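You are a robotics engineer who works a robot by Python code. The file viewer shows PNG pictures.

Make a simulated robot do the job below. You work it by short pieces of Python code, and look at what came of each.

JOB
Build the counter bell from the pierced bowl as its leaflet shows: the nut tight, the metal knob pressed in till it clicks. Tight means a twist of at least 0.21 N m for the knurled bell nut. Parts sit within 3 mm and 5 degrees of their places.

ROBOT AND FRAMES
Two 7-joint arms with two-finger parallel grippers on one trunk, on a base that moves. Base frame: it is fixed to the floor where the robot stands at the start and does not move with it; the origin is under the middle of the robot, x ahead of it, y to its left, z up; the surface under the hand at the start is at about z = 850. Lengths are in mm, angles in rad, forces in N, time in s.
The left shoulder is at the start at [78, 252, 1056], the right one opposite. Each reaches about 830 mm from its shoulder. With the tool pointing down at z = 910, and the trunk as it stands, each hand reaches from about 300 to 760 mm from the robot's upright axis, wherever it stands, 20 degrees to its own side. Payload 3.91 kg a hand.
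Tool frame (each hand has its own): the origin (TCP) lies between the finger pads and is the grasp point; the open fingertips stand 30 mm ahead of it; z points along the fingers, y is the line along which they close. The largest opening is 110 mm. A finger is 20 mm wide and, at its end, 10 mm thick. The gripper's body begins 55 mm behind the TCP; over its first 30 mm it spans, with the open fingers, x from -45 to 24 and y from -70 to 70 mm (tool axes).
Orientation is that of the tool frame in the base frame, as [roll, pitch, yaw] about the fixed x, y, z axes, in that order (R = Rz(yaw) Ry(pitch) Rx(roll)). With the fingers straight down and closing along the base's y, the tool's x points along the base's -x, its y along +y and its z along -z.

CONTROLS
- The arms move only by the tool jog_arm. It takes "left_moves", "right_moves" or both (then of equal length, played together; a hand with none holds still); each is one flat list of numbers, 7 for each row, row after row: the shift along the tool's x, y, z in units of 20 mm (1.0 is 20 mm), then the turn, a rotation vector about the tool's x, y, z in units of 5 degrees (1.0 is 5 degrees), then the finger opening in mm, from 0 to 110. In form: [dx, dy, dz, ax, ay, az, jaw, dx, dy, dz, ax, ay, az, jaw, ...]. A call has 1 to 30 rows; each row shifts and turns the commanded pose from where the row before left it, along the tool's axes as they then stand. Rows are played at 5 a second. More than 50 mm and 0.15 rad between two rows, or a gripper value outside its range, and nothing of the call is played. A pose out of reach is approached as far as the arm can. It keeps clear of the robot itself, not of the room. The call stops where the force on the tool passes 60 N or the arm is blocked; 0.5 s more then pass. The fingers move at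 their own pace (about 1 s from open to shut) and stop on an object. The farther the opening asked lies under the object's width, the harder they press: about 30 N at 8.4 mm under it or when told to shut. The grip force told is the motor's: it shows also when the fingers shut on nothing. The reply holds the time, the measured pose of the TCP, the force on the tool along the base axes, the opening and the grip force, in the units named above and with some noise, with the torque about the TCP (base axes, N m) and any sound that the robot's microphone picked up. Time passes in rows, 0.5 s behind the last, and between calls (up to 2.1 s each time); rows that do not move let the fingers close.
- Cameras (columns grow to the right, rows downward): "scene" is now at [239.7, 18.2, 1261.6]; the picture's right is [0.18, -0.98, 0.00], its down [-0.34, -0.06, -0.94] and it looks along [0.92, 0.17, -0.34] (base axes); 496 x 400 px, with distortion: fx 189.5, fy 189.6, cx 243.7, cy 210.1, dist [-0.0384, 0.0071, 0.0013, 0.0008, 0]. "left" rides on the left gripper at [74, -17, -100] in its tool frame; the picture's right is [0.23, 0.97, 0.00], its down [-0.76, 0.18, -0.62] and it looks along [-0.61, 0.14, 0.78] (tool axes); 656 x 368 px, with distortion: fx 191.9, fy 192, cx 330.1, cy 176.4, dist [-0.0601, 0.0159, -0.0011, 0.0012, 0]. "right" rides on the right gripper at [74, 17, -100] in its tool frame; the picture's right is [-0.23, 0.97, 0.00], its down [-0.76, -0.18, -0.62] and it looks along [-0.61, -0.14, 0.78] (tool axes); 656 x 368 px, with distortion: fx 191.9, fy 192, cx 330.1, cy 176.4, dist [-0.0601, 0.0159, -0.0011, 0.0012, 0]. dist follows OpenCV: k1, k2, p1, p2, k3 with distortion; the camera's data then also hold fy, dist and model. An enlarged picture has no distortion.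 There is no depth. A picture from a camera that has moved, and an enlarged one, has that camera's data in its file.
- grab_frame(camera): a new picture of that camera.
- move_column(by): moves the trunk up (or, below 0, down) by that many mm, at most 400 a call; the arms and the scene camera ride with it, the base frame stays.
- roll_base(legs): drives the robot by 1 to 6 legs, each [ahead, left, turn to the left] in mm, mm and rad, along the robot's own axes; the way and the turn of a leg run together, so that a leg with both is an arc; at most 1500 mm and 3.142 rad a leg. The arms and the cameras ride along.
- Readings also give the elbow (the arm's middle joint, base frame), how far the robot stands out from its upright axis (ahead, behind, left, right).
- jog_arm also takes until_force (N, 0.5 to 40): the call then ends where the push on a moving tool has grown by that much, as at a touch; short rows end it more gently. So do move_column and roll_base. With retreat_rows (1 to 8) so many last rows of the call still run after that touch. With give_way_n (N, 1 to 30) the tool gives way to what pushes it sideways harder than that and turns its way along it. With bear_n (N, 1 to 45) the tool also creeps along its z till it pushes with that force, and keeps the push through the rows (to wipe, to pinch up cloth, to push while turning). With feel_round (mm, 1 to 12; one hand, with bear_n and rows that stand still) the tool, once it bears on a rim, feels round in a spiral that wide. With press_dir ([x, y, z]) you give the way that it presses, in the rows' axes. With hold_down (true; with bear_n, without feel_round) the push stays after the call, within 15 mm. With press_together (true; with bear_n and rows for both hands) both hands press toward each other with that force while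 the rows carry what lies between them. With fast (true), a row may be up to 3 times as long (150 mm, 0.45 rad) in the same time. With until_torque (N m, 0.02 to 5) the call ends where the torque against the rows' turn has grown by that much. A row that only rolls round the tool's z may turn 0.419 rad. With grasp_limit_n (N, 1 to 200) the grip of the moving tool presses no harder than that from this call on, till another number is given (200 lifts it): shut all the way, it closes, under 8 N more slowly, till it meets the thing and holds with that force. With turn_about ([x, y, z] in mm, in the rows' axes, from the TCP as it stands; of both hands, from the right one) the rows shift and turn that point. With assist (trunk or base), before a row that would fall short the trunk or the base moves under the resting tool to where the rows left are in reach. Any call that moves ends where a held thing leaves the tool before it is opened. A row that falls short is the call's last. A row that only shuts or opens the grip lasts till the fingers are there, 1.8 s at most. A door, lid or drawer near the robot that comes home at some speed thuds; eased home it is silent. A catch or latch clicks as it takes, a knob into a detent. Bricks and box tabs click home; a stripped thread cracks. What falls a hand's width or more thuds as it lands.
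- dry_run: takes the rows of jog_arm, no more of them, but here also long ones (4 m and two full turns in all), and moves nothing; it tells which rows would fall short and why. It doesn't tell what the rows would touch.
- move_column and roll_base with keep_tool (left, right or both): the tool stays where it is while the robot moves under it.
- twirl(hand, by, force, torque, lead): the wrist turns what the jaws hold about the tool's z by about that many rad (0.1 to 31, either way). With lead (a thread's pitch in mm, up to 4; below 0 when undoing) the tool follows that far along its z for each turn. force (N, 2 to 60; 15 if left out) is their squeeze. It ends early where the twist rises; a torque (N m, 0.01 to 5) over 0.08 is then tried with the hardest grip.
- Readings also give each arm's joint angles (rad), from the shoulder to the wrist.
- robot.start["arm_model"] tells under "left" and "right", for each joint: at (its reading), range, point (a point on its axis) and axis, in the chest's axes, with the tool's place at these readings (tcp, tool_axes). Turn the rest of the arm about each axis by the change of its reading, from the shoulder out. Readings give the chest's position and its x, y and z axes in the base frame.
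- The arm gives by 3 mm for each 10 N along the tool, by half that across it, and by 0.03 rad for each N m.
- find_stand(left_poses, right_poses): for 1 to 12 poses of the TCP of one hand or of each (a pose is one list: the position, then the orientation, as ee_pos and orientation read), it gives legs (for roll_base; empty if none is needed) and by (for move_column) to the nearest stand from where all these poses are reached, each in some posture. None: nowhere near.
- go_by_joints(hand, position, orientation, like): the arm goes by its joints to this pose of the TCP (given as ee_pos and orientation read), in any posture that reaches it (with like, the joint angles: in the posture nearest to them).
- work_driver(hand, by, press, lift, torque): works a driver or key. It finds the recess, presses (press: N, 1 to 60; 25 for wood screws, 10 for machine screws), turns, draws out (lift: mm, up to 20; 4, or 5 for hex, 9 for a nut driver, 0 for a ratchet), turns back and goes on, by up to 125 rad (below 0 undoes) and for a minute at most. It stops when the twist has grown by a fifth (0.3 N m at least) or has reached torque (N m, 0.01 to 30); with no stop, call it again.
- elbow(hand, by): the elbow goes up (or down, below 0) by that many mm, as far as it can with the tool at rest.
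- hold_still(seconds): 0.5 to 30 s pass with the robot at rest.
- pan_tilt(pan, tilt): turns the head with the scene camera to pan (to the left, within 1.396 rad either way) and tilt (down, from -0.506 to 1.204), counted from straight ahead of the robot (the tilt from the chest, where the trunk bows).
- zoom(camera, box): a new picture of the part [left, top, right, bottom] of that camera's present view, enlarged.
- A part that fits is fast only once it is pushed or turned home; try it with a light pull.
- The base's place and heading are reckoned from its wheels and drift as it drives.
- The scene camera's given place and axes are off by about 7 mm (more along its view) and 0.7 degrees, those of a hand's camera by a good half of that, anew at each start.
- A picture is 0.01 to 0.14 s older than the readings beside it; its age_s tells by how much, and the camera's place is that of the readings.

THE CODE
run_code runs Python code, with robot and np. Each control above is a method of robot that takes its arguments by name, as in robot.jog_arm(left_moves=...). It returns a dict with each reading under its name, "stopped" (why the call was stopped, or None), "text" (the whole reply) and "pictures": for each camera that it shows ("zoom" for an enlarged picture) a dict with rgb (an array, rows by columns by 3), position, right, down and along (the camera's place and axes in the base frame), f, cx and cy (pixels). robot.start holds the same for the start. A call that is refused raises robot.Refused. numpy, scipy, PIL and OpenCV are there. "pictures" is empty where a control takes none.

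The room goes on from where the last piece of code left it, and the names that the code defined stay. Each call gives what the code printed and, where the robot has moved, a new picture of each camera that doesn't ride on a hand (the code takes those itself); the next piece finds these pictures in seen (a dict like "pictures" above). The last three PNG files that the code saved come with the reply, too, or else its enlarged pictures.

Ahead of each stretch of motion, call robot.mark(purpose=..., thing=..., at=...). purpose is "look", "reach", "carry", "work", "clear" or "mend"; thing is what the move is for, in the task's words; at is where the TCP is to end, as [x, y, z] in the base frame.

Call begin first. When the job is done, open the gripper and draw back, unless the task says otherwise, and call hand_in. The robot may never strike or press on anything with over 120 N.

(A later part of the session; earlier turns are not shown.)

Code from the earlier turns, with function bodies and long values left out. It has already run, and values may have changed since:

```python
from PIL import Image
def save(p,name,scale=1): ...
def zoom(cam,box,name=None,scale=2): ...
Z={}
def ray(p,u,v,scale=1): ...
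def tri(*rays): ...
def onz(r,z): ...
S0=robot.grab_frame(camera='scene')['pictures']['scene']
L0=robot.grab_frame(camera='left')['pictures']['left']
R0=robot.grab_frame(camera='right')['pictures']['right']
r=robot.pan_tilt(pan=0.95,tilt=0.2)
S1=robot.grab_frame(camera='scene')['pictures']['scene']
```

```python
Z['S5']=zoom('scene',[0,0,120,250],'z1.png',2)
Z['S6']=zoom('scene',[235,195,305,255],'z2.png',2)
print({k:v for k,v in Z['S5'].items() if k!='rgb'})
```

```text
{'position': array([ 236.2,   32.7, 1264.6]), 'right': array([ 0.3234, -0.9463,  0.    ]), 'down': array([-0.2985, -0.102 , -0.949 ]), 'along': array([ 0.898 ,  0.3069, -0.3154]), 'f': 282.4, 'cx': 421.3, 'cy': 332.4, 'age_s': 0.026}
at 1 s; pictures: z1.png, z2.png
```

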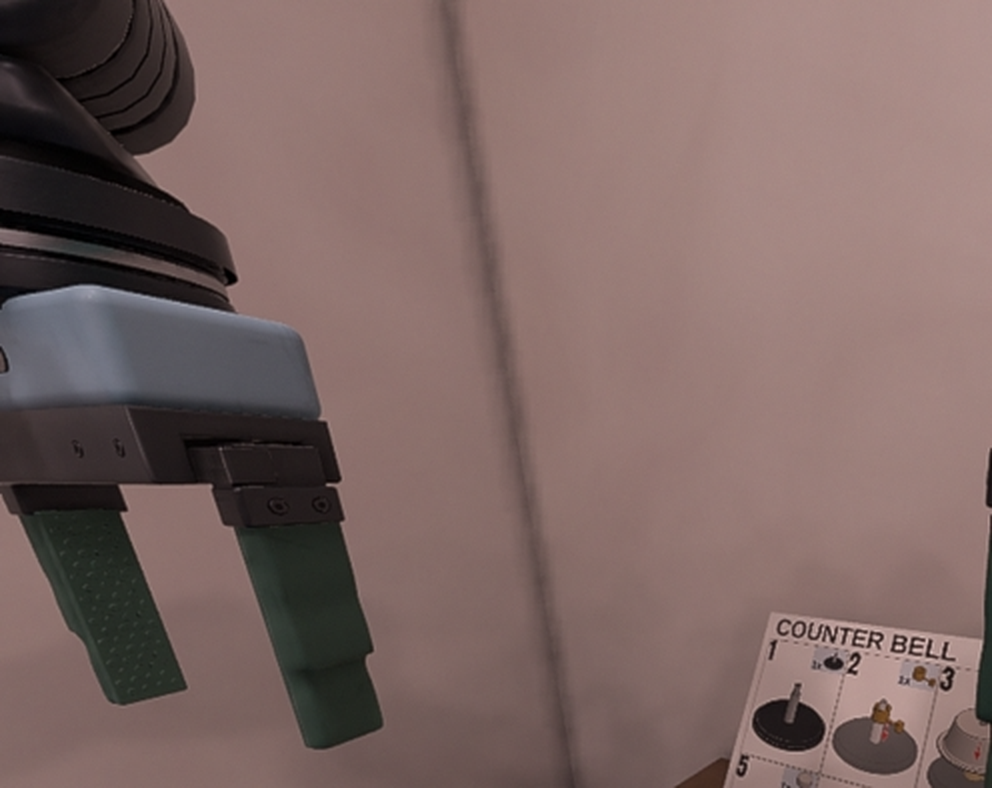

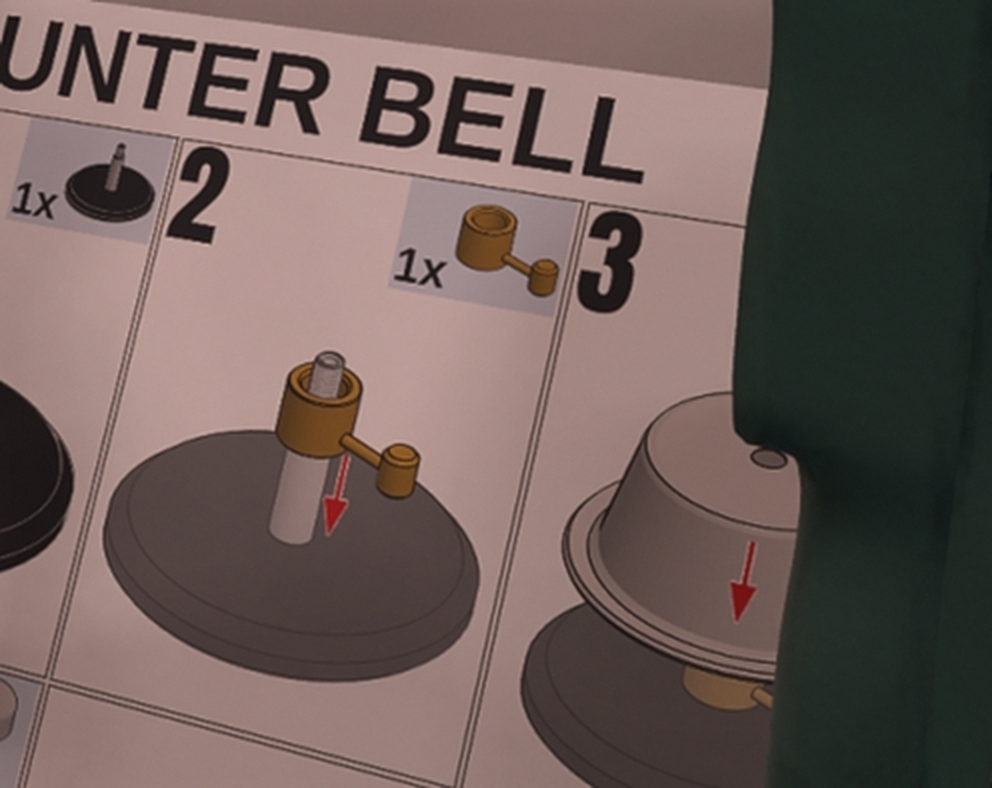

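```python
import cv2
from scipy.optimize import least_squares
from scipy.spatial.transform import Rotation as Rot, Slerp
def proj(p,X):
    X=np.atleast_2d(X)-np.array(p['position'])
    c=np.stack([X@np.array(p['right']),X@np.array(p['down']),X@np.array(p['along'])],1)
    x=c[:,0]/c[:,2];y=c[:,1]/c[:,2]
    if 'dist' in p:
        k1,k2,p1,p2,k3=p['dist'];r2=x*x+y*y;f=1+k1*r2+k2*r2**2+k3*r2**3
        x,y=x*f+2*p1*x*y+p2*(r2+2*x*x), y*f+p1*(r2+2*y*y)+2*p2*x*y
    return np.stack([p['f']*x+p['cx'],p.get('fy',p['f'])*y+p['cy']],1)
def circ(p,pts,z,scale):
    P=np.array([onz(ray(p,u,v,scale),z)[:2] for u,v in pts])
    s=least_squares(lambda c:np.linalg.norm(P-c[:2],axis=1)-c[2],[*P.mean(0),10])
    return np.round([s.x[0],s.x[1],2*s.x[2]],1), round(float(np.abs(s.fun).max()),2)
print('bowl flange',circ(Z['L1'],[(495,355),(600,241),(764,400),(680,513),(700,277),(530,268)],856,1.5))
print('bowl top',circ(Z['L1'],[(515,400),(600,316),(712,425),(625,516),(540,475),(685,355)],893,1.5))
print('bowl hole',circ(Z['L2'],[(285,99),(301,84),(318,102),(302,117)],897,1.5))
print('base',circ(Z['L2'],[(582,265),(750,111),(901,255),(735,411),(630,155),(850,365)],859,1.5))
print('post',circ(Z['L2'],[(733,344),(755,323),(777,344)],917,1.5))
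print('thread',circ(Z['L2'],[(744,365),(759,379),(774,365)],933,1.5))
print('bore',circ(Z['L2'],[(752,365),(759,372),(766,365)],933,1.5))
print('striker o',circ(Z['L1'],[(277,125),(305,93),(350,145),(322,177)],871,1.5))
print('striker i',circ(Z['L1'],[(290,128),(308,109),(337,141),(319,161)],871,1.5))
print('nut o',circ(Z['R4'],[(446,309),(483,282),(520,309),(483,336)],862,1.5))
print('nut i',circ(Z['R4'],[(468,309),(483,299),(497,309),(483,320)],862,1.5))
print('knob',circ(Z['L2'],[(131,385),(160,414),(188,392),(158,364)],883,1.5))
# hand size
def ony(r,y):
    o,d=r; return o+d*(y-o[1])/d[1]
for n,(u,v) in dict(flange=(237,270),wrist=(195,90),wristb=(135,155)).items():
    o,d=ray(Z['S5'],u,v,2); ax=np.array([354.4,319.2]); dd=d[:2]/np.linalg.norm(d[:2]); w=ax-o[:2]; t=w@dd
    print(n,'radius',abs(w[0]*dd[1]-w[1]*dd[0]),'z above tcp',o[2]+t*d[2]/np.linalg.norm(d[:2])-1204.2)
for n,(u,v) in dict(bodyF=(341,482),bodyB=(153,484),tipF=(383,725),tipB=(310,749),stepF=(372,652),blueTop=(295,325)).items():
    print(n,(ony(ray(Z['S5'],u,v,2),319.2-58)-[354.4,319.2,1204.2]).round())
```

```text
bowl flange (array([431.1, 239.5, 114.1]), 1.03)
bowl top (array([432.4, 239.9,  79.2]), 0.7)
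bowl hole (array([431.5, 239.9,  10.6]), 0.0)
base (array([472.6, 405. , 124.3]), 1.12)
post (array([471.8, 404.7,  15.4]), 0.0)
thread (array([472. , 404.4,  10.2]), 0.0)
bore (array([472. , 404.4,   4.8]), 0.0)
striker o (array([363.1, 122.3,  25.3]), 0.09)
striker i (array([362.9, 122.3,  15.9]), 0.11)
nut o (array([ 714.7, -144.1,   28.7]), 0.12)
nut i (array([ 714.7, -144.3,   11.2]), 0.03)
knob (array([561.2, 193.1,  22.3]), 0.25)
flange radius 33.35972531476807 z above tcp 128.10140206286655
wrist radius 35.72853370444379 z above tcp 177.51831530265645
wristb radius 17.612074315389535 z above tcp 155.73838514221688
bodyF [ 19. -58.  59.]
bodyB [-27. -58.  59.]
tipF [ 11. -58. -29.]
tipB [-12. -58. -28.]
stepF [ 14. -58.  -1.]
blueTop [ 17. -58. 106.]
at 1 s; pictures: none, as the robot has not moved
```

```python
ST=dict(robot.start)
def upd(r):
    for k,v in r.items():
        if k not in('pictures',): ST[k]=v
    return r
def pose(h):
    return np.array(ST[h+'_ee_pos'],float), Rot.from_euler('xyz',ST[h+'_orientation'])
def down(yaw_deg=0):
    return Rot.from_euler('z',yaw_deg,degrees=True)*Rot.from_euler('xyz',[np.pi,0,np.pi])
JAW={'left':110,'right':110}
def plan(h,wps,step=35,astep=0.12,n=None,start=None,ease=True,smooth=0):
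    p0,R0=start or pose(h)
    P=[p0];Rs=[R0];J=[JAW[h]]
    for w in wps:
        P.append(np.array(w[0],float));Rs.append(w[1] if w[1] is not None else Rs[-1]);J.append(w[2] if len(w)>2 and w[2] is not None else J[-1])
    c=[max(np.linalg.norm(P[i+1]-P[i])/step,(Rs[i].inv()*Rs[i+1]).magnitude()/astep,1e-3) for i in range(len(wps))]
    s=np.r_[0,np.cumsum(c)]
    if n is None: n=max(1,int(np.ceil(s[-1]*(1.25 if ease else 1))))
    t=np.arange(1,n+1)/n
    if ease and n>2: t=0.5*t+0.5*(3*t**2-2*t**3)
    t=np.clip(t*s[-1],0,s[-1])
    sl=Slerp(s,Rot.concatenate(Rs));P=np.array(P)
    Q=np.stack([np.interp(t,s,P[:,k]) for k in range(3)],1)
    for _ in range(smooth):
        QQ=np.vstack([p0,Q]);Q[:-1]=0.25*QQ[:-2]+0.5*QQ[1:-1]+0.25*QQ[2:]
    rows=[];p,R=p0,R0
    for q,ti in zip(Q,t):
        Rn=sl(ti)
        rows+=list(R.inv().apply(q-p)/20)+list(np.degrees((R.inv()*Rn).as_rotvec())/5)+[float(np.interp(ti,s,J))]
        p,R=q,Rn
    return [float(x) for x in rows]
def show(r,h):
    print('t',r.get('time_s'),'stopped:',r['stopped'])
    for hh in ([h] if isinstance(h,str) else h):
        print(hh,r[hh+'_ee_pos'],r[hh+'_orientation'],'F',r[hh+'_wrist_force'],'T',r[hh+'_torque'],'w',r[hh+'_grip_width'],'g',r[hh+'_grasp_force'],'q',r[hh+'_joint angles'],'elbow',r[hh+'_elbow'])
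    known=('time_s','left_','right_','trunk travel','robot x','stands out','chest','head pan')
    for line in r['text'].split('\n'):
        if not line.startswith(known) or 'mean' in line: print('  >',line)
def go(h,wps,step=35,astep=0.12,n=None,ease=True,smooth=0,**kw):
    rows=plan(h,wps,step,astep,n,ease=ease,smooth=smooth)
    r=upd(robot.jog_arm(**{h+'_moves':rows},**kw));JAW[h]=rows[-1];show(r,h);return r
def dry(h,wps,**kw):
    rows=plan(h,wps,**kw);r=robot.dry_run(**{h+'_moves':rows});print(len(rows)//7,'rows:',r['text']);return r
def frame(cam,name=None,scale=1.5):
    p=robot.grab_frame(camera=cam)['pictures'][cam]
    if name: save(p,name,scale)
    return p
def zat(cam,X,half,name=None,scale=None):
    f=frame(cam);u,v=proj(f,np.array(X,float))[0];H,W=f['rgb'].shape[:2]
    hv=half*H/W
    box=[max(0,u-half),max(0,v-hv),min(W,u+half),min(H,v+hv)]
    p=zoom(cam,[int(round(b)) for b in box],name,scale or (2 if cam=='scene' else 1.5));p['cam']=cam
    if cam!='scene': p['tcp']=pose(cam)
    return p
dry('left',[([361,122,950],down(0),50),([361,122,888],None),([361,122,980],None),([469,404,990],None),([469,404,900],None)],step=45)
robot.mark(purpose='reach',thing='striker',at=[361,122,888])
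r=go('left',[([361,150,1010],down(0),50),([361,122,950],None)],smooth=1)
print(list(r['pictures'].keys()))
LA=frame('left','z1.png')
Z['LA1']=zat('left',[372,122,870],55,'z2.png')
Z['LA2']=zat('left',[428,240,897],70,'z3.png')
```

```text
25 rows: every row is in reach
t 4.0 stopped: None
left [358.9, 120.7, 948.6] [-3.141, 0.002, -3.138] F [0.0, 0.0, -0.5] T [0.02, 0.0, 0.0] w 50.0 g 0.0 q [-0.351, 2.546, 1.194, 2.286, 1.995, -1.251, 1.524] elbow [315.9, 412.9, 1226.5]
  > left joints allow a turn about the tool's z of: [4.712, -1.396]
[]
at 4 s; pictures: scene, z1.png, z2.png, z3.png
```

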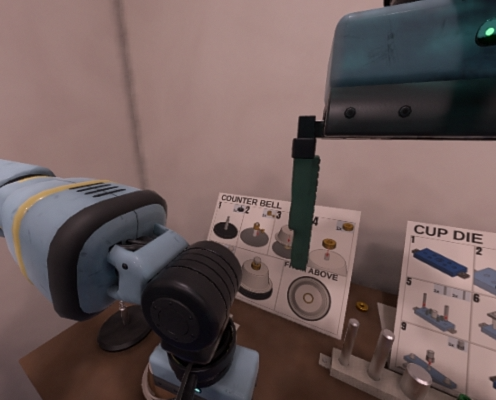

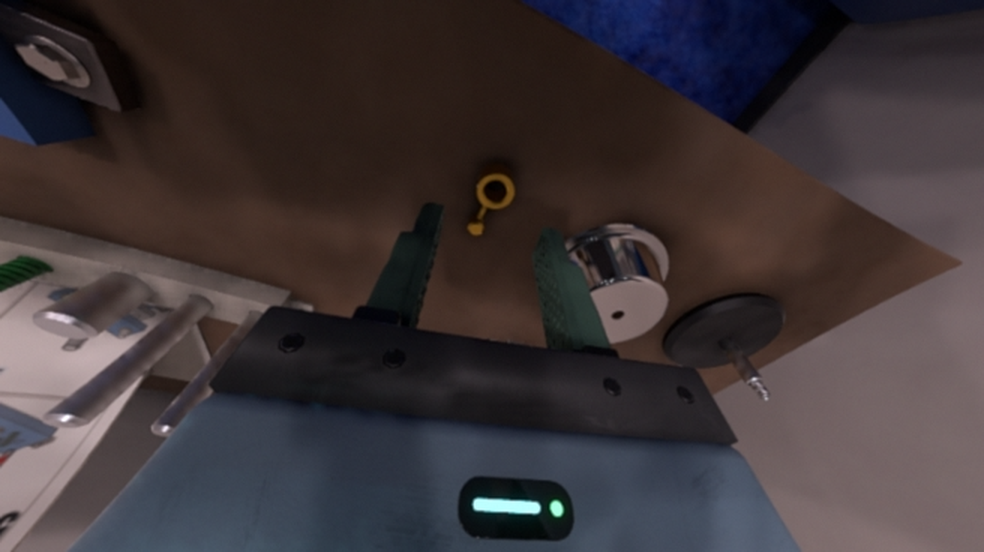

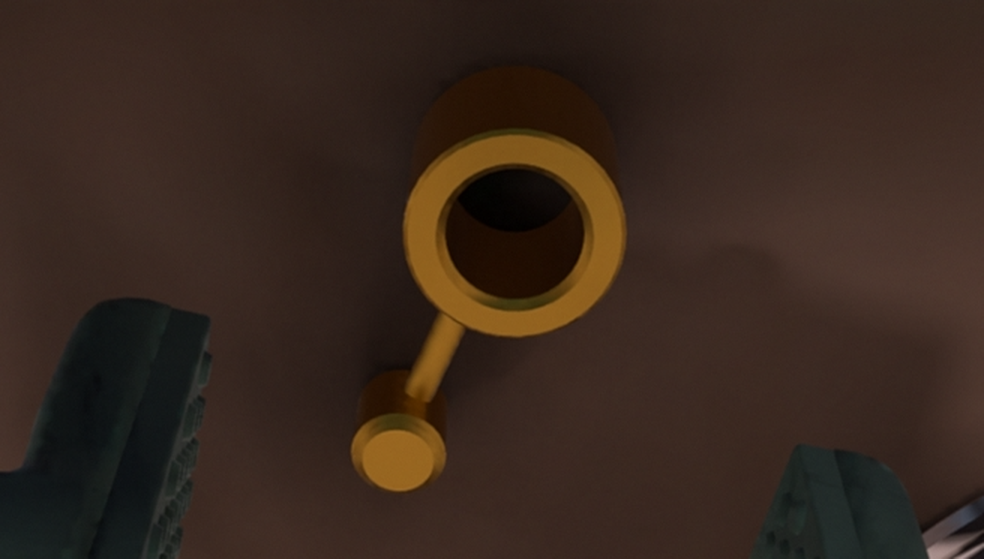

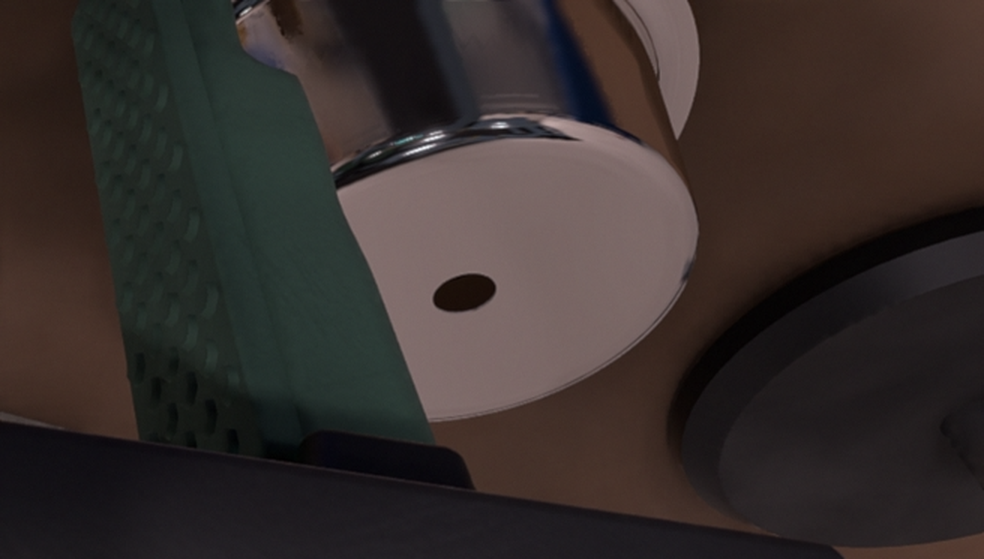

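```python
Z['LA3']=zat('left',[468,404,920],55,'z1.png')
Z['LA4']=zat('left',[533,-97,975],65,'z2.png')
Z['RA1']=zat('right',[359,121,990],100,'z3.png')
print(ST['robot x, y, heading'],ST['chest position'],ST['right_ee_pos'])
```

```text
[-2.8, 0.0, -0.003] [61.8, 0.0, 1066.8] [364.7, -23.3, 1214.0]
at 4 s; pictures: z1.png, z2.png, z3.png
```

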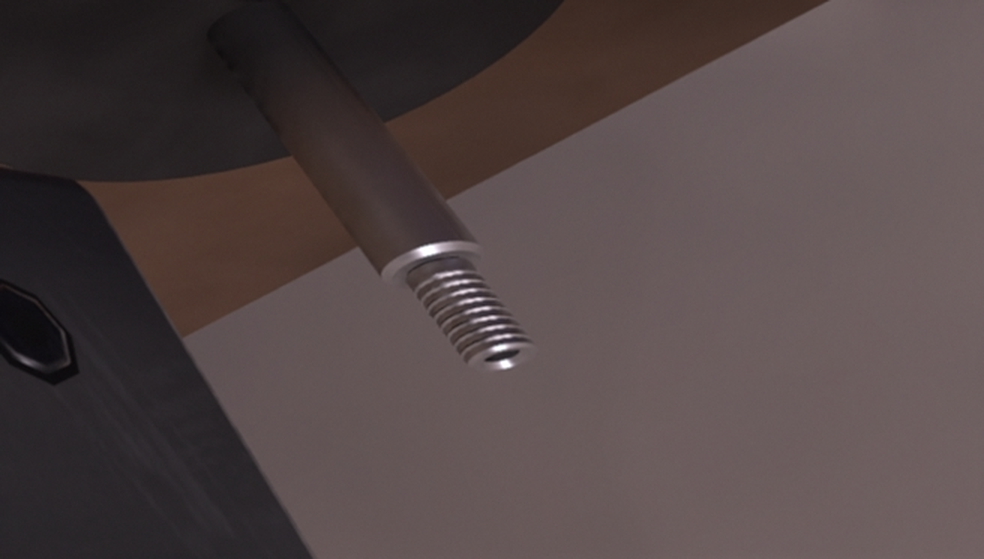

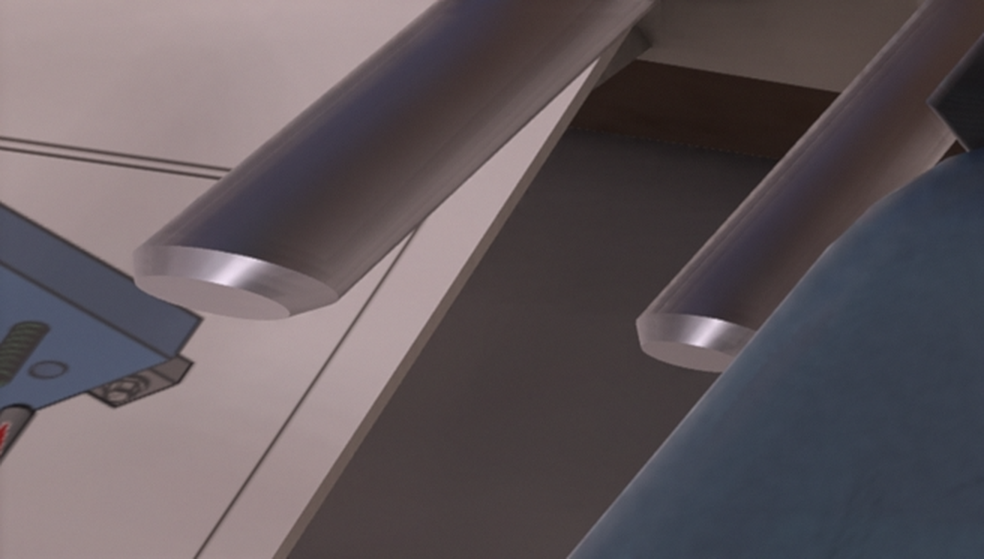

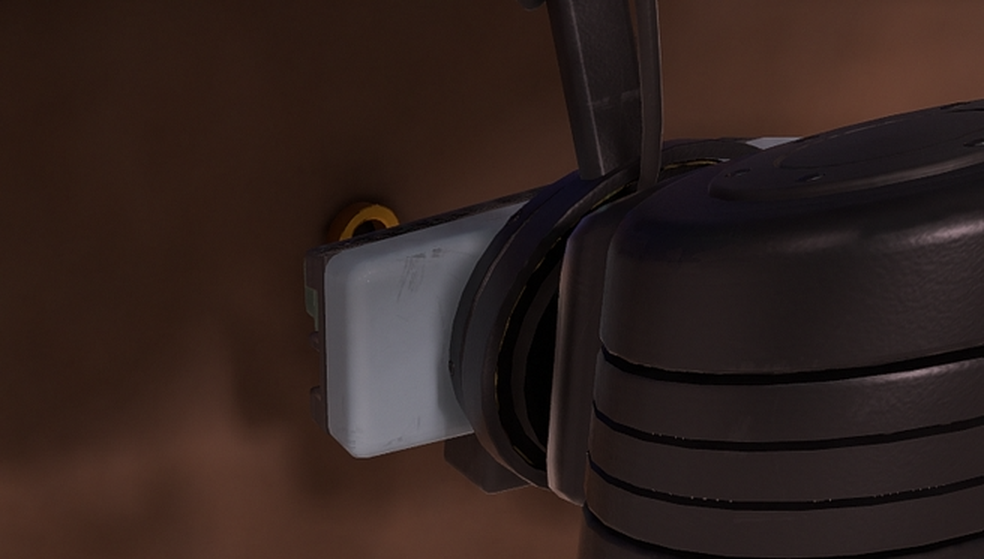

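```python
for k,p in Z.items(): p['cam']={'L':'left','R':'right','S':'scene'}[k[0]]
for p,c in((S0,'scene'),(S1,'scene'),(L0,'left'),(LA,'left'),(R0,'right')): p['cam']=c
OBS={
'hole':[('L1',612,422),('L2',301.5,100.5),('R1',644,331),('S3',683,456),('LA2',464,292)],
'striker':[('L1',313.5,135),('R1',241,176),('LA1',514.5,236)],
'head':[('L1',311,235),('R1',213,305),('LA1',398,460)],
'post':[('L2',759,365),('R2',683,356),('S3',276,135),('LA3',503,358)],
'shoulder':[('L2',755,344),('R2',629,345),('S3',291,175),('LA3',433,266)],
'knob':[('L2',159,389),('R3',283,305),('S1',562,347)],
'ring':[('L2',387,461),('R3',642,294),('S1',251,262)],
'hc':[('L2',223,349),('R3',356,197),('S1',443,445)],
'htab':[('L2',279,361),('R3',421,188),('S1',378,441)],
'nut':[('R4',483,309),('S2',451,324)],
'bellTR':[('L3',312,514),('S4',294,75)],
'bellBR':[('L4',742,191),('S4',248,491),('R4',582,21)],
'dieTL':[('L3',118,468),('S4',433,97)],
'diefoot':[('L4',571,434),('S2',605,277),('R4',395,376)],
'pin1':[('L4',391,190),('S2',341,501),('R4',551,91),('LA4',688,356)],
'pin2':[('L4',167,126),('S2',693,588),('R4',355,104),('LA4',215,298)],
}
CAL={c:np.zeros(6) for c in('left','right','scene')}
def corr(p,cal=None):
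    c=(cal or CAL)[p['cam']]
    M=np.stack([p['right'],p['down'],p['along']],1)
    q=dict(p);q['position']=np.array(p['position'])+M@c[:3]
    M2=M@Rot.from_rotvec(c[3:]).as_matrix()
    q['right'],q['down'],q['along']=M2.T
    return q
def sc(p): return 2 if p['cam']=='scene' else 1.5
def cray(k,u,v,cal=None):
    p=Z[k] if isinstance(k,str) else k
    return ray(corr(p,cal),u,v,sc(p))
TOOLOBS=[]  # (pic,u,v,hand pose, point in tool, sigma)
def BA(verbose=True):
    names=list(OBS)
    X0=np.array([tri(*[cray(*o) for o in OBS[n]])[0] for n in names])
    def unpack(x): return {c:x[6*i:6*i+6]*[1,1,1,.001,.001,.001] for i,c in enumerate(CAL)},x[18:].reshape(-1,3)
    def f(x):
        cal,X=unpack(x);res=[]
        for n,P in zip(names,X):
            for ob in OBS[n]:
                o,d=cray(*ob,cal=cal);L=np.linalg.norm(P-o)
                res+=list(np.cross(P-o,d)/(0.15+0.0007*L))
        for k,u,v,(tp,tR),pt,sg in TOOLOBS:
            o,d=cray(k,u,v,cal);P=tp+tR.apply(pt);res+=list(np.cross(P-o,d)/sg)
        for c in cal:
            s=1 if c=='scene' else .55
            res+=list(cal[c][:3]/(5*s))+list(cal[c][3:]/(0.009*s))
        return np.array(res)
    s=least_squares(f,np.r_[np.zeros(18),X0.ravel()],loss='soft_l1')
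    cal,X=unpack(s.x);CAL.update(cal)
    for c in cal: print(c,cal[c][:3].round(2),np.degrees(cal[c][3:]).round(2))
    if verbose:
        for n,P in zip(names,X): print(n,P.round(1),[round(float(np.linalg.norm(np.cross(P-cray(*o)[0],cray(*o)[1]))),1) for o in OBS[n]])
    return dict(zip(names,X))
PT=BA()
def totool(k,u,v,z):
    o,d=cray(k,u,v);tp,tR=Z[k]['tcp'];return onz((tR.inv().apply(o-tp),tR.inv().apply(d)),z)
for z in (28,29,30): print(totool('LA1',210,317,z).round(1),totool('LA1',797,445,z).round(1))
```

```text
left [-0.5  -2.3  -4.91] [-0.21  0.25 -0.37]
right [1.5 0.2 2. ] [-0.35  0.1   0.25]
scene [ 0.31 -3.13  4.73] [-0.02  0.13 -0.15]
hole [428.6 239.5 899.5] [0.2, 0.3, 0.1, 0.3, 0.2]
striker [361.1 121.8 874.8] [0.2, 0.2, 0.1]
head [397.  115.2 868.3] [0.6, 0.3, 0.1]
post [469.8 405.6 931.9] [0.1, 0.2, 0.5, 0.1]
shoulder [470.  405.8 916.2] [0.2, 0.2, 0.6, 0.1]
knob [557.6 193.8 887.7] [0.3, 1.0, 0.9]
ring [588.3 283.9 861.9] [0.2, 0.1, 0.2]
hc [544.1 214.  872. ] [0.2, 0.2, 0.3]
htab [552.3 234.  859.1] [0.4, 0.1, 0.3]
nut [ 710.8 -140.2  871.7] [0.0, 0.0]
bellTR [ 746.2  -98.6 1119.5] [0.0, 0.0]
bellBR [599.3 -75.5 861.2] [0.3, 0.2, 0.8]
dieTL [ 711.5 -182.7 1118.9] [0.1, 0.1]
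diefoot [ 749.8 -187.9  860.1] [0.2, 0.2, 0.1]
pin1 [535.2 -69.3 982.5] [0.2, 0.2, 0.2, 0.1]
pin2 [ 527.8 -118.6  982.6] [0.5, 0.2, 0.2, 0.4]
[  5.  -27.4  28. ] [ 4.8 25.7 28. ]
[  4.4 -27.5  29. ] [ 4.2 26.  29. ]
[  3.9 -27.6  30. ] [ 3.7 26.3 30. ]
at 4 s; pictures: none, as the robot has not moved
```

```python
tp,tR=pose('left');Z['LA5']=zat('left',tp+tR.apply([0,0,25]),70,'z1.png')
tp,tR=pose('right');Z['RA2']=zat('right',tp+tR.apply([0,0,25]),105,'z2.png')
Z['S7']=zat('scene',tp+tR.apply([0,55,25]),42,'z3.png')
```

```text
at 4 s; pictures: z1.png, z2.png, z3.png
```

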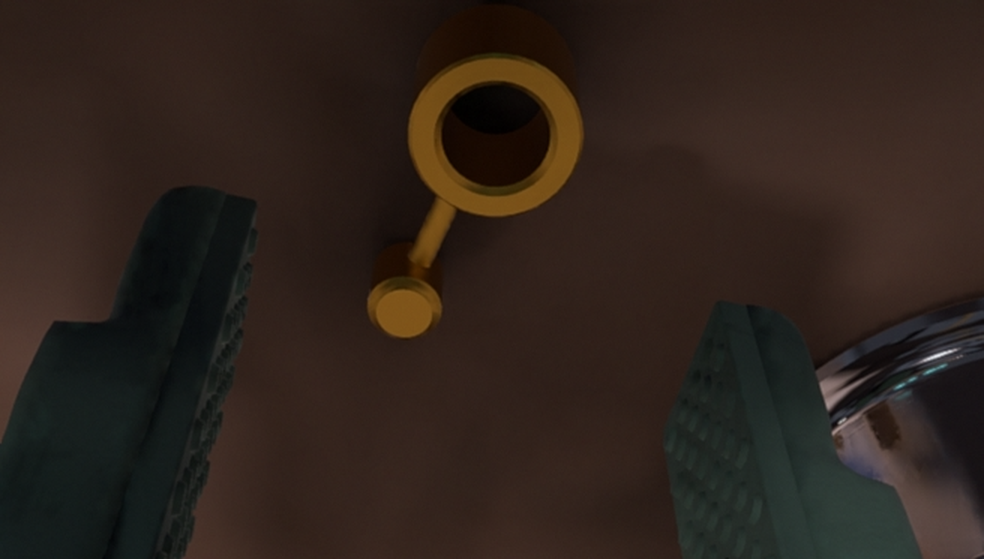

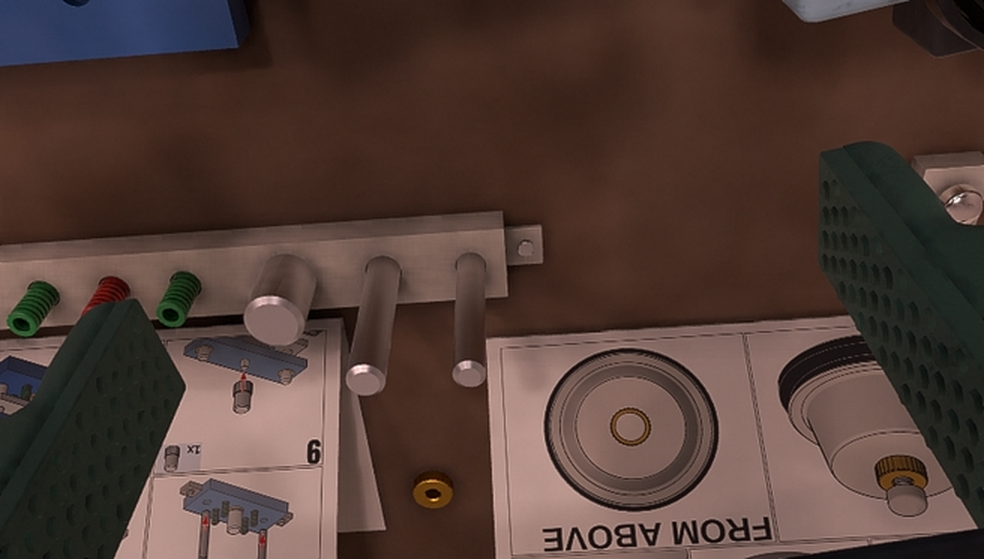

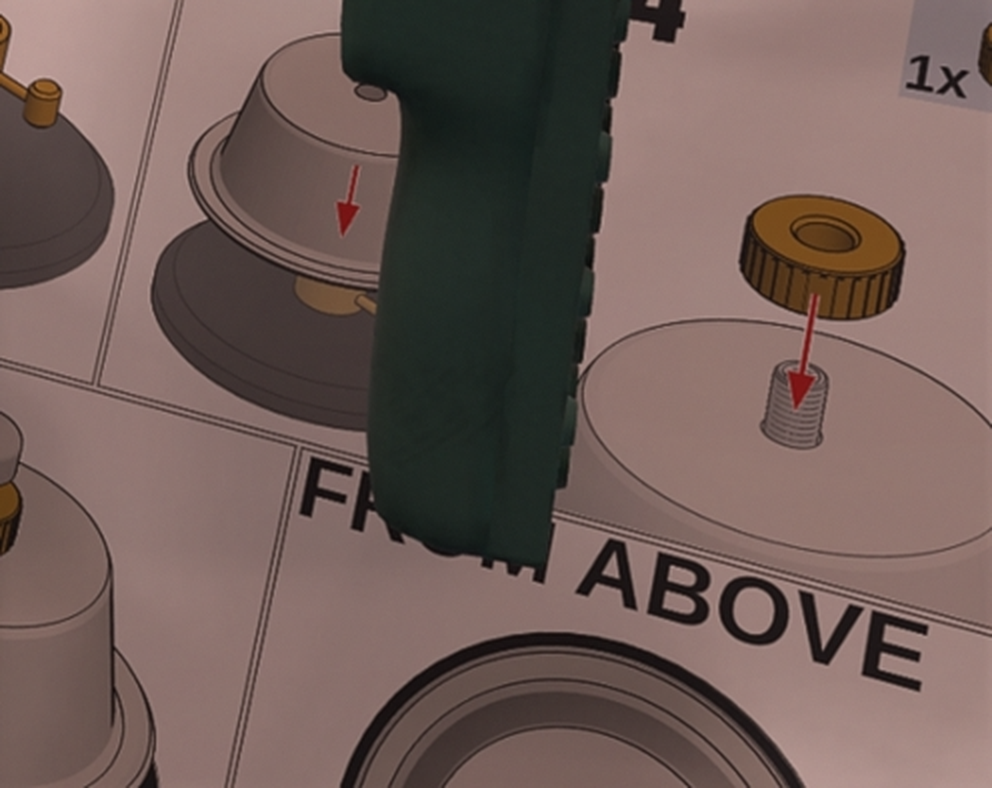

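```python
pl0=(np.array(robot.start['left_ee_pos']),Rot.from_euler('xyz',robot.start['left_orientation']))
pr0=(np.array(robot.start['right_ee_pos']),Rot.from_euler('xyz',robot.start['right_orientation']))
TIP=[('LA5',257,202,Z['LA5']['tcp'],1,-1,50),('LA5',718,302,Z['LA5']['tcp'],1,1,50),('LA5',664,440,Z['LA5']['tcp'],-1,1,50),
('RA2',134,298,Z['RA2']['tcp'],1,-1,110.2),('RA2',186,385,Z['RA2']['tcp'],-1,-1,110.2),('RA2',820,153,Z['RA2']['tcp'],1,1,110.2),('RA2',820,262,Z['RA2']['tcp'],-1,1,110.2),
('S7',546,567,pr0,1,1,110.2),('S4',716,340,pr0,1,-1,110.2),('S4',640,275,pr0,-1,-1,110.2),('S5',117,704,pl0,1,1,110),('S5',187,688,pl0,-1,1,110)]
def BA(verbose=True):
    names=list(OBS)
    X0=np.array([tri(*[cray(*o) for o in OBS[n]])[0] for n in names])
    def unpack(x): return {c:x[6*i:6*i+6]*[1,1,1,.001,.001,.001] for i,c in enumerate(CAL)},x[18:21],x[21:].reshape(-1,3)
    def tipres(cal,g):
        out=[]
        for k,u,v,(tp,tR),sx,sy,w in TIP:
            o,d=cray(k,u,v,cal);P=tp+tR.apply([sx*g[0],sy*(w/2+g[1]),g[2]]);out.append(np.cross(P-o,d))
        return np.array(out)
    def f(x):
        cal,g,X=unpack(x);res=[]
        for n,P in zip(names,X):
            for ob in OBS[n]:
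                o,d=cray(*ob,cal=cal);L=np.linalg.norm(P-o)
                res+=list(np.cross(P-o,d)/(0.12+0.0005*L))
        res+=list(tipres(cal,g).ravel()/0.35)+list((g-[10,1,30])/[2,1,.7])
        for c in cal:
            s=1 if c=='scene' else .55
            res+=list(cal[c][:3]/(6*s))+list(cal[c][3:]/(0.010*s))
        return np.array(res)
    s=least_squares(f,np.r_[np.zeros(18),10,1,30,X0.ravel()],loss='soft_l1')
    cal,g,X=unpack(s.x);CAL.update(cal)
    for c in cal: print(c,cal[c][:3].round(2),np.degrees(cal[c][3:]).round(2))
    print('finger',g.round(2),np.linalg.norm(tipres(cal,g),axis=1).round(1))
    if verbose:
        for n,P in zip(names,X): print(n,P.round(1),[round(float(np.linalg.norm(np.cross(P-cray(*o)[0],cray(*o)[1]))),1) for o in OBS[n]])
    return dict(zip(names,X))
PT=BA()
p=corr(Z['LA1']);zt=PT['striker'][2]
print('top o',circ(p,[(403,233),(515,129),(627,233),(515,337)],zt-0.5,1.5),'top i',circ(p,[(445,233),(515,168),(585,233),(515,298)],zt-1,1.5))
for zz in (852,854,856,858): print(zz,circ(p,[(457,202),(515,231),(573,202)],zz,1.5),circ(p,[(430,108),(515,66),(598,108)],zz,1.5))
```

```text
left [ 1.2  -7.49 -1.51] [-0.12  0.33 -0.46]
right [ 3.74 -2.5   3.99] [-0.05 -0.09  0.04]
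scene [-3.43 -0.17  6.18] [-0.49  0.27 -0.29]
finger [ 9.65  0.5  29.84] [0.3 0.2 0.6 0.2 0.7 0.4 0.1 0.4 0.2 0.3 0.6 0.4]
hole [425.8 241.  893.5] [0.3, 0.3, 0.1, 0.7, 0.3]
striker [358.4 123.1 869.2] [0.2, 0.3, 0.1]
head [394.2 116.6 862.5] [0.5, 0.4, 0.2]
post [466.9 407.1 925.6] [0.1, 0.1, 0.5, 0.2]
shoulder [467.  407.3 909.9] [0.1, 0.2, 0.4, 0.1]
knob [555.  195.4 881.1] [0.4, 1.0, 0.9]
ring [585.7 285.5 854.6] [0.4, 0.1, 0.4]
hc [541.4 215.6 865.4] [0.1, 0.1, 0.2]
htab [549.7 235.6 852.2] [0.2, 0.0, 0.2]
nut [ 712.4 -140.7  861.4] [0.1, 0.1]
bellTR [ 744.1  -96.1 1113.1] [0.0, 0.0]
bellBR [598.  -74.8 853.4] [0.5, 0.1, 0.7]
dieTL [ 709.6 -180.2 1112.9] [0.4, 0.3]
diefoot [ 750.1 -188.3  851.2] [0.4, 0.5, 0.1]
pin1 [533.8 -68.1 976.2] [0.5, 0.5, 0.6, 0.1]
pin2 [ 526.8 -117.7  976.1] [0.9, 0.3, 0.6, 0.4]
top o (array([358.8, 123.1,  24.9]), 0.07) top i (array([358.7, 123.1,  15.6]), 0.04)
852 (array([357.2, 122.7,  16.9]), 0.0) (array([357.8, 122.7,  24.4]), 0.0)
854 (array([356.4, 122.5,  16.7]), 0.0) (array([357. , 122.5,  24.2]), 0.0)
856 (array([355.6, 122.3,  16.5]), 0.0) (array([356.2, 122.3,  23.9]), 0.0)
858 (array([354.8, 122.1,  16.3]), 0.0) (array([355.4, 122.1,  23.7]), 0.0)
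at 4 s; pictures: none, as the robot has not moved
```

```python
def grip(h,w,**kw):
    r=upd(robot.jog_arm(**{h+'_moves':[0,0,0,0,0,0,w]},**kw));JAW[h]=w;show(r,h);return r
r=go('left',[([358.6,123.1,884],down(0),38)],step=20)
r=grip('left',16)
tp,tR=pose('left');Z['LB1']=zat('left',tp+tR.apply([-8,0,20]),60,'z1.png')
```

```text
t 5.6 stopped: None
left [360.5, 123.7, 886.6] [-3.14, -0.003, 3.139] F [0.3, 0.3, -0.7] T [0.0, -0.01, -0.01] w 36.8 g 0.0 q [-0.571, 2.532, 1.201, 2.325, 1.761, -1.251, 1.616] elbow [342.9, 423.3, 1166.1]
  > left joints allow a turn about the tool's z of: [4.538, -1.396]
t 6.4 stopped: None
left [360.5, 123.5, 886.7] [-3.14, -0.003, 3.139] F [0.5, -0.1, 0.0] T [0.01, 0.01, 0.03] w 23.4 g 29.8 q [-0.569, 2.532, 1.201, 2.325, 1.761, -1.251, 1.616] elbow [344.4, 418.6, 1166.7]
  > left_mean force: [-0.18, -0.28, -0.1]
  > right_mean force: [0.14, -0.27, -0.01]
  > left joints allow a turn about the tool's z of: [4.538, -1.396]
at 6 s; pictures: scene, z1.png
```

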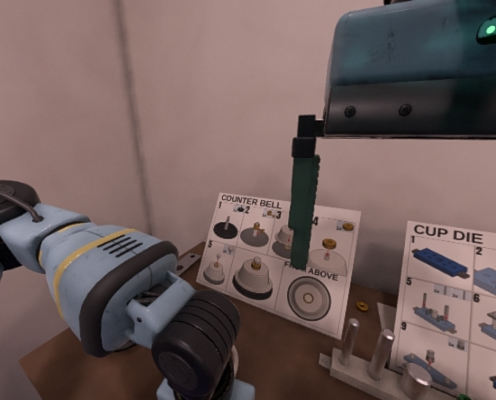

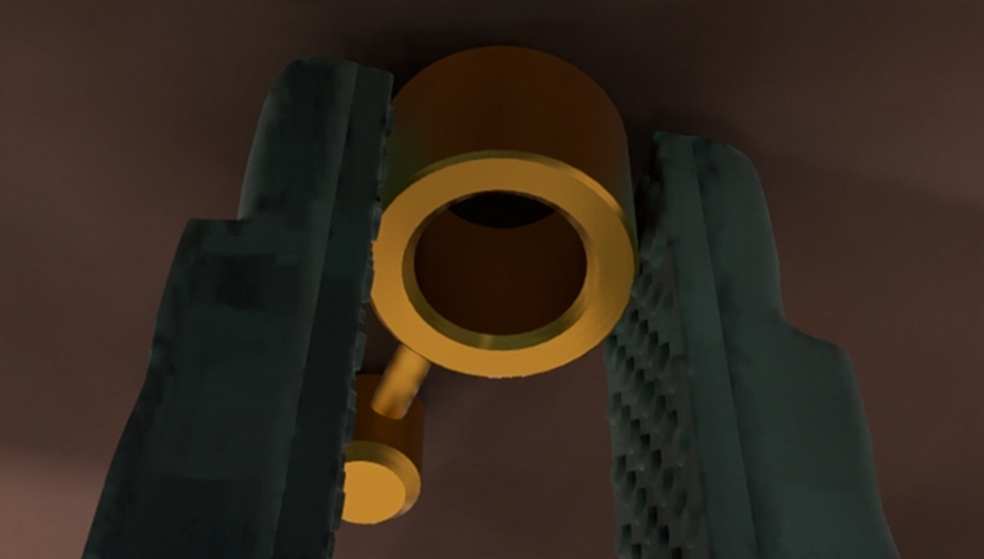

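```python
p=corr(Z['LB1']);tp,tR=Z['LB1']['tcp']
c=circ(p,[(414,262),(500,190),(587,262),(500,335)],868.2,1.5);print(c, circ(p,[(500,150),(637,262),(500,378),(380,310)],868.7,1.5))
off=tR.inv().apply(np.r_[c[0][:2],869.2]-tp);print(off)
tgt=np.r_[PT['post'][:2]-down(0).apply(off)[:2],975];print(tgt)
robot.mark(purpose='carry',thing='striker',at=[float(tgt[0]),float(tgt[1]),898])
r=go('left',[([363,128,945],down(0)),([400,220,985],None),([tgt[0]-8,tgt[1]-20,985],None),(tgt,None)],step=30,smooth=2)
tp,tR=pose('left');Z['LC1']=zat('left',tp+tR.apply([0,0,45]),60,'z1.png')
Z['SC1']=zat('scene',PT['post']+[0,0,10],32,'z2.png')
Z['RC1']=zat('right',PT['post']+[0,0,10],45,'z3.png')
```

```text
(array([356.5, 123.5,  15.6]), 0.07) (array([356.7, 123.7,  24.3]), 0.2)
[ 3.94746864  0.01751982 17.5119155 ]
[470.81484165 407.08729135 975.        ]
t 10.1 stopped: None
left [470.3, 408.1, 973.6] [3.137, -0.001, 3.138] F [0.4, 0.8, -0.9] T [0.02, -0.04, -0.02] w 23.4 g 30.1 q [-0.408, 1.925, 1.173, 1.843, 1.799, -1.679, 0.595] elbow [203.5, 554.3, 1125.8]
  > left joints allow a turn about the tool's z of: [3.491, -2.443]
at 10 s; pictures: scene, z1.png, z2.png, z3.png
```

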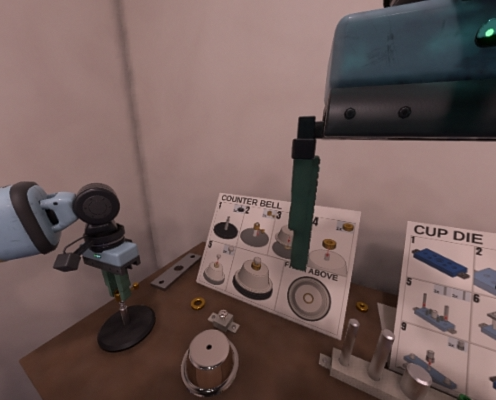

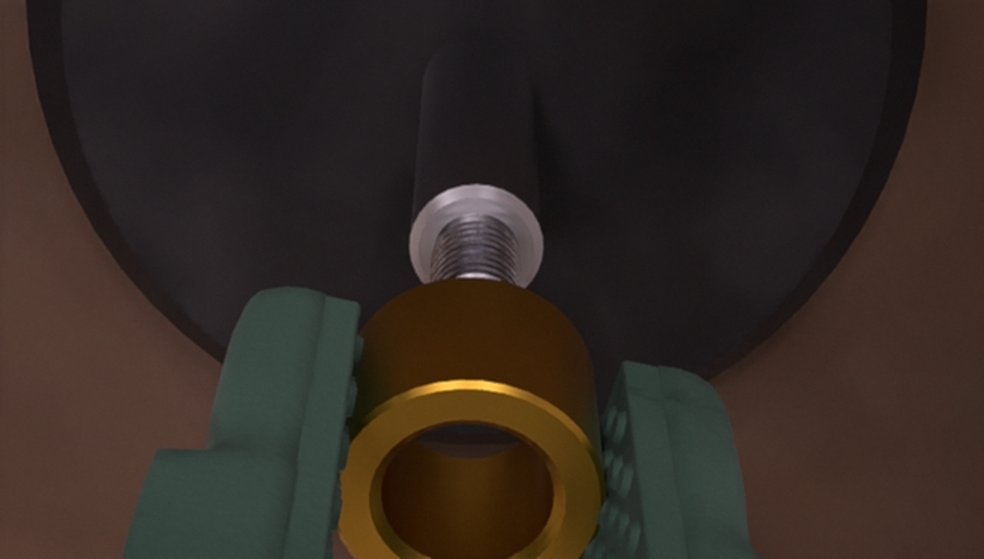

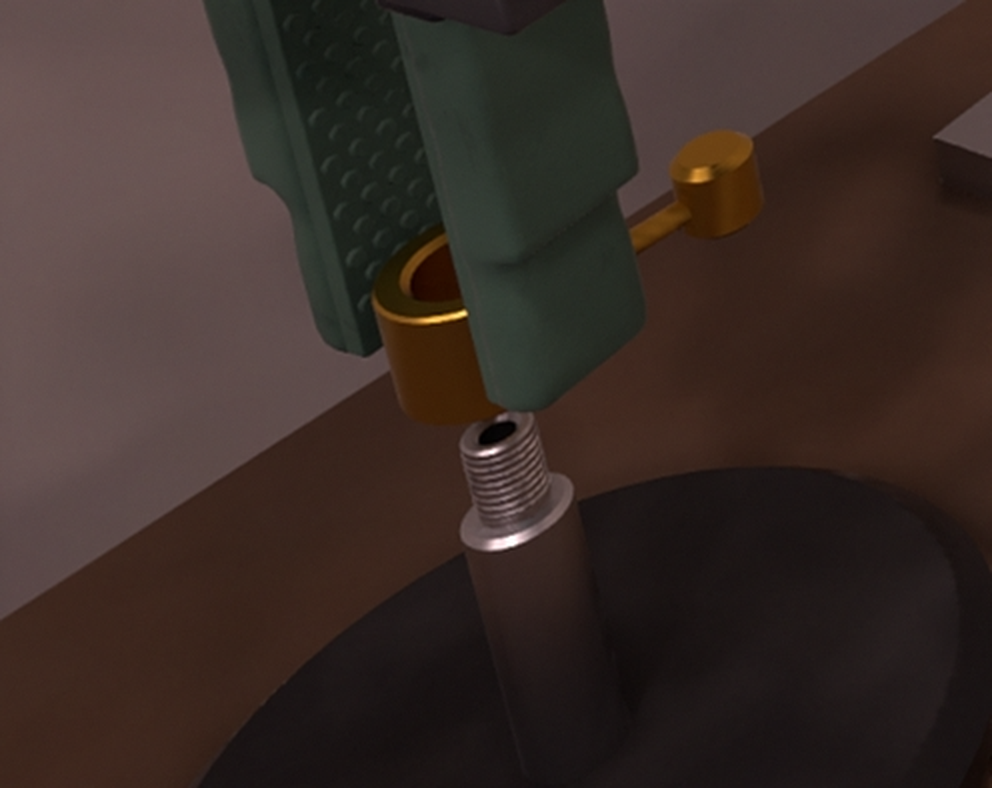

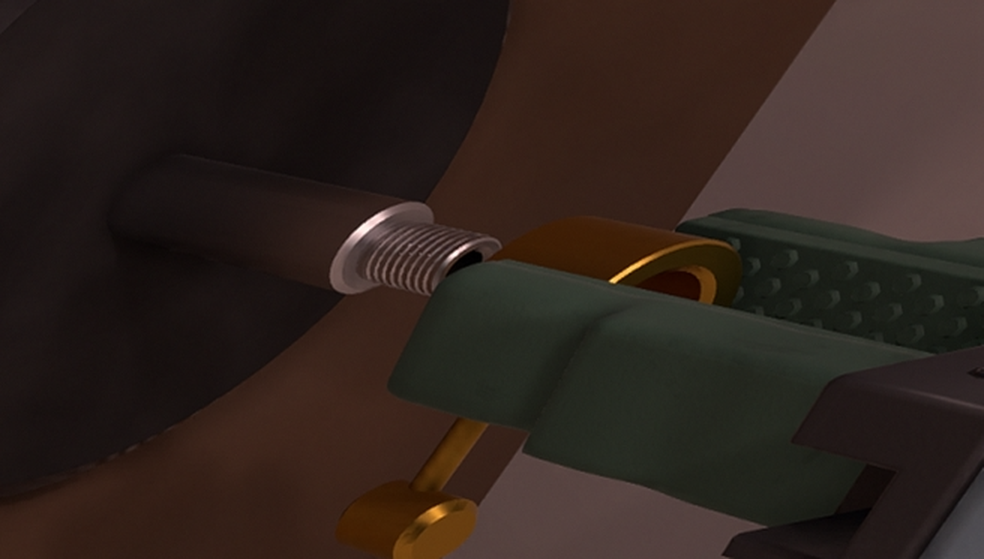

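```python
def moved(p,new):
    # picture p of a held thing, re-posed as if taken at tool pose 'new'
    tp,tR=p['tcp'];np_,nR=new;D=nR*tR.inv();q=dict(p)
    q['position']=np_+D.apply(np.array(p['position'])-tp)
    for k in('right','down','along'): q[k]=D.apply(p[k])
    q['tcp']=new;return q
def ctr(k,pts,z):
    p=corr(Z[k]);c,_=circ(p,pts,z,sc(p));
    P=np.array([onz(ray(p,u,v,sc(p)),z)[:2] for u,v in pts]);s=least_squares(lambda c:np.linalg.norm(P-c[:2],axis=1)-c[2],[*P.mean(0),10]).x
    uv=(proj(p,[s[0],s[1],z])[0]+.5)*sc(p)-.5;print(k,c,_,uv.round(1));return (k,*uv)
Z['LB1m']=moved(Z['LB1'],pose('left'))
OBS['shoulder']+= [ctr('LC1',[(420,250),(476,196),(533,250),(432,283)],910),('SC1',517,509),('RC1',387,249)]
OBS['post']+=[('SC1',497,433)]
OBS['headC']=[('LB1m',371,492),('SC1',714,150),('RC1',446,539)]
PT=BA()
def overlay(k,circles,name,pts=()):
    p=corr(Z[k]);s=sc(p);im=cv2.resize(p['rgb'].astype(np.uint8),None,fx=s,fy=s,interpolation=cv2.INTER_CUBIC)
    im=np.clip(255*(im/255.)**0.7,0,255).astype(np.uint8)
    a=np.linspace(0,2*np.pi,48,endpoint=False)
    for c,d in circles:
        uv=(proj(p,np.array(c)+np.stack([np.cos(a),np.sin(a),0*a],1)*d/2)+.5)*s-.5
        for u,v in uv: cv2.circle(im,(int(round(u)),int(round(v))),1,(0,255,0),-1)
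    for P in pts:
        u,v=(proj(p,P)[0]+.5)*s-.5;cv2.circle(im,(int(round(u)),int(round(v))),2,(255,0,0),-1)
    Image.fromarray(im).save(name)
tp,tR=pose('left')
for zz in (17,18,19,20):
    print(zz,circ(corr(Z['LB1m']),[(414,262),(500,190),(587,262),(500,335)],tp[2]-zz-.5,1.5), circ(corr(Z['LB1m']),[(500,150),(637,262),(500,378),(380,310)],tp[2]-zz-.5,1.5))
c=tp+tR.apply(off);print(c)
cs=[(c,24.5),(c-[0,0,20],24.5),(PT['shoulder'],15),(PT['post'],10),(np.r_[PT['post'][:2],860],15)]
overlay('SC1',cs,'z1.png');overlay('RC1',cs,'z2.png');overlay('LC1',cs,'z3.png')
```

```text
LC1 [467.6 407.5  12.9] 0.1 [476.3 250.2]
left [ 1.18 -7.42 -1.73] [-0.1   0.32 -0.46]
right [ 3.83 -2.53  3.95] [-0.05 -0.11  0.01]
scene [-3.54 -0.18  6.1 ] [-0.49  0.29 -0.3 ]
finger [ 9.64  0.53 29.86] [0.3 0.2 0.6 0.2 0.7 0.3 0.2 0.4 0.2 0.3 0.7 0.5]
hole [425.7 240.8 893.7] [0.3, 0.3, 0.0, 0.8, 0.3]
striker [358.2 123.  869.4] [0.2, 0.2, 0.1]
head [394.  116.5 862.7] [0.5, 0.5, 0.2]
post [466.7 406.9 925.7] [0.0, 0.2, 0.6, 0.1, 0.3]
shoulder [467.1 407.4 909.9] [0.2, 0.3, 0.5, 0.2, 0.5, 0.3, 0.4]
knob [554.8 195.3 881.2] [0.4, 1.0, 0.8]
ring [585.5 285.4 854.7] [0.4, 0.2, 0.3]
hc [541.2 215.4 865.5] [0.1, 0.2, 0.3]
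htab [549.5 235.4 852.4] [0.2, 0.0, 0.2]
nut [ 712.  -140.6  861.7] [0.1, 0.1]
bellTR [ 743.8  -96.1 1113.3] [0.0, 0.0]
bellBR [597.6 -74.8 853.8] [0.5, 0.1, 0.7]
dieTL [ 709.3 -180.2 1113.1] [0.4, 0.2]
diefoot [ 749.6 -188.2  851.7] [0.4, 0.6, 0.2]
pin1 [533.5 -68.1 976.4] [0.5, 0.5, 0.6, 0.1]
pin2 [ 526.6 -117.6  976.3] [1.0, 0.4, 0.5, 0.4]
headC [506.4 402.5 947.2] [1.8, 0.4, 0.9]
17 (array([465.7, 408. ,  15.5]), 0.08) (array([466.2, 408.3,  24.3]), 0.22)
18 (array([466.4, 408.2,  15.6]), 0.08) (array([466.9, 408.5,  24.5]), 0.22)
19 (array([467.1, 408.3,  15.7]), 0.08) (array([467.6, 408.6,  24.7]), 0.22)
20 (array([467.7, 408.5,  15.9]), 0.08) (array([468.3, 408.7,  24.9]), 0.22)
[466.33539916 408.21218965 956.09230587]
at 10 s; pictures: z1.png, z2.png, z3.png
```

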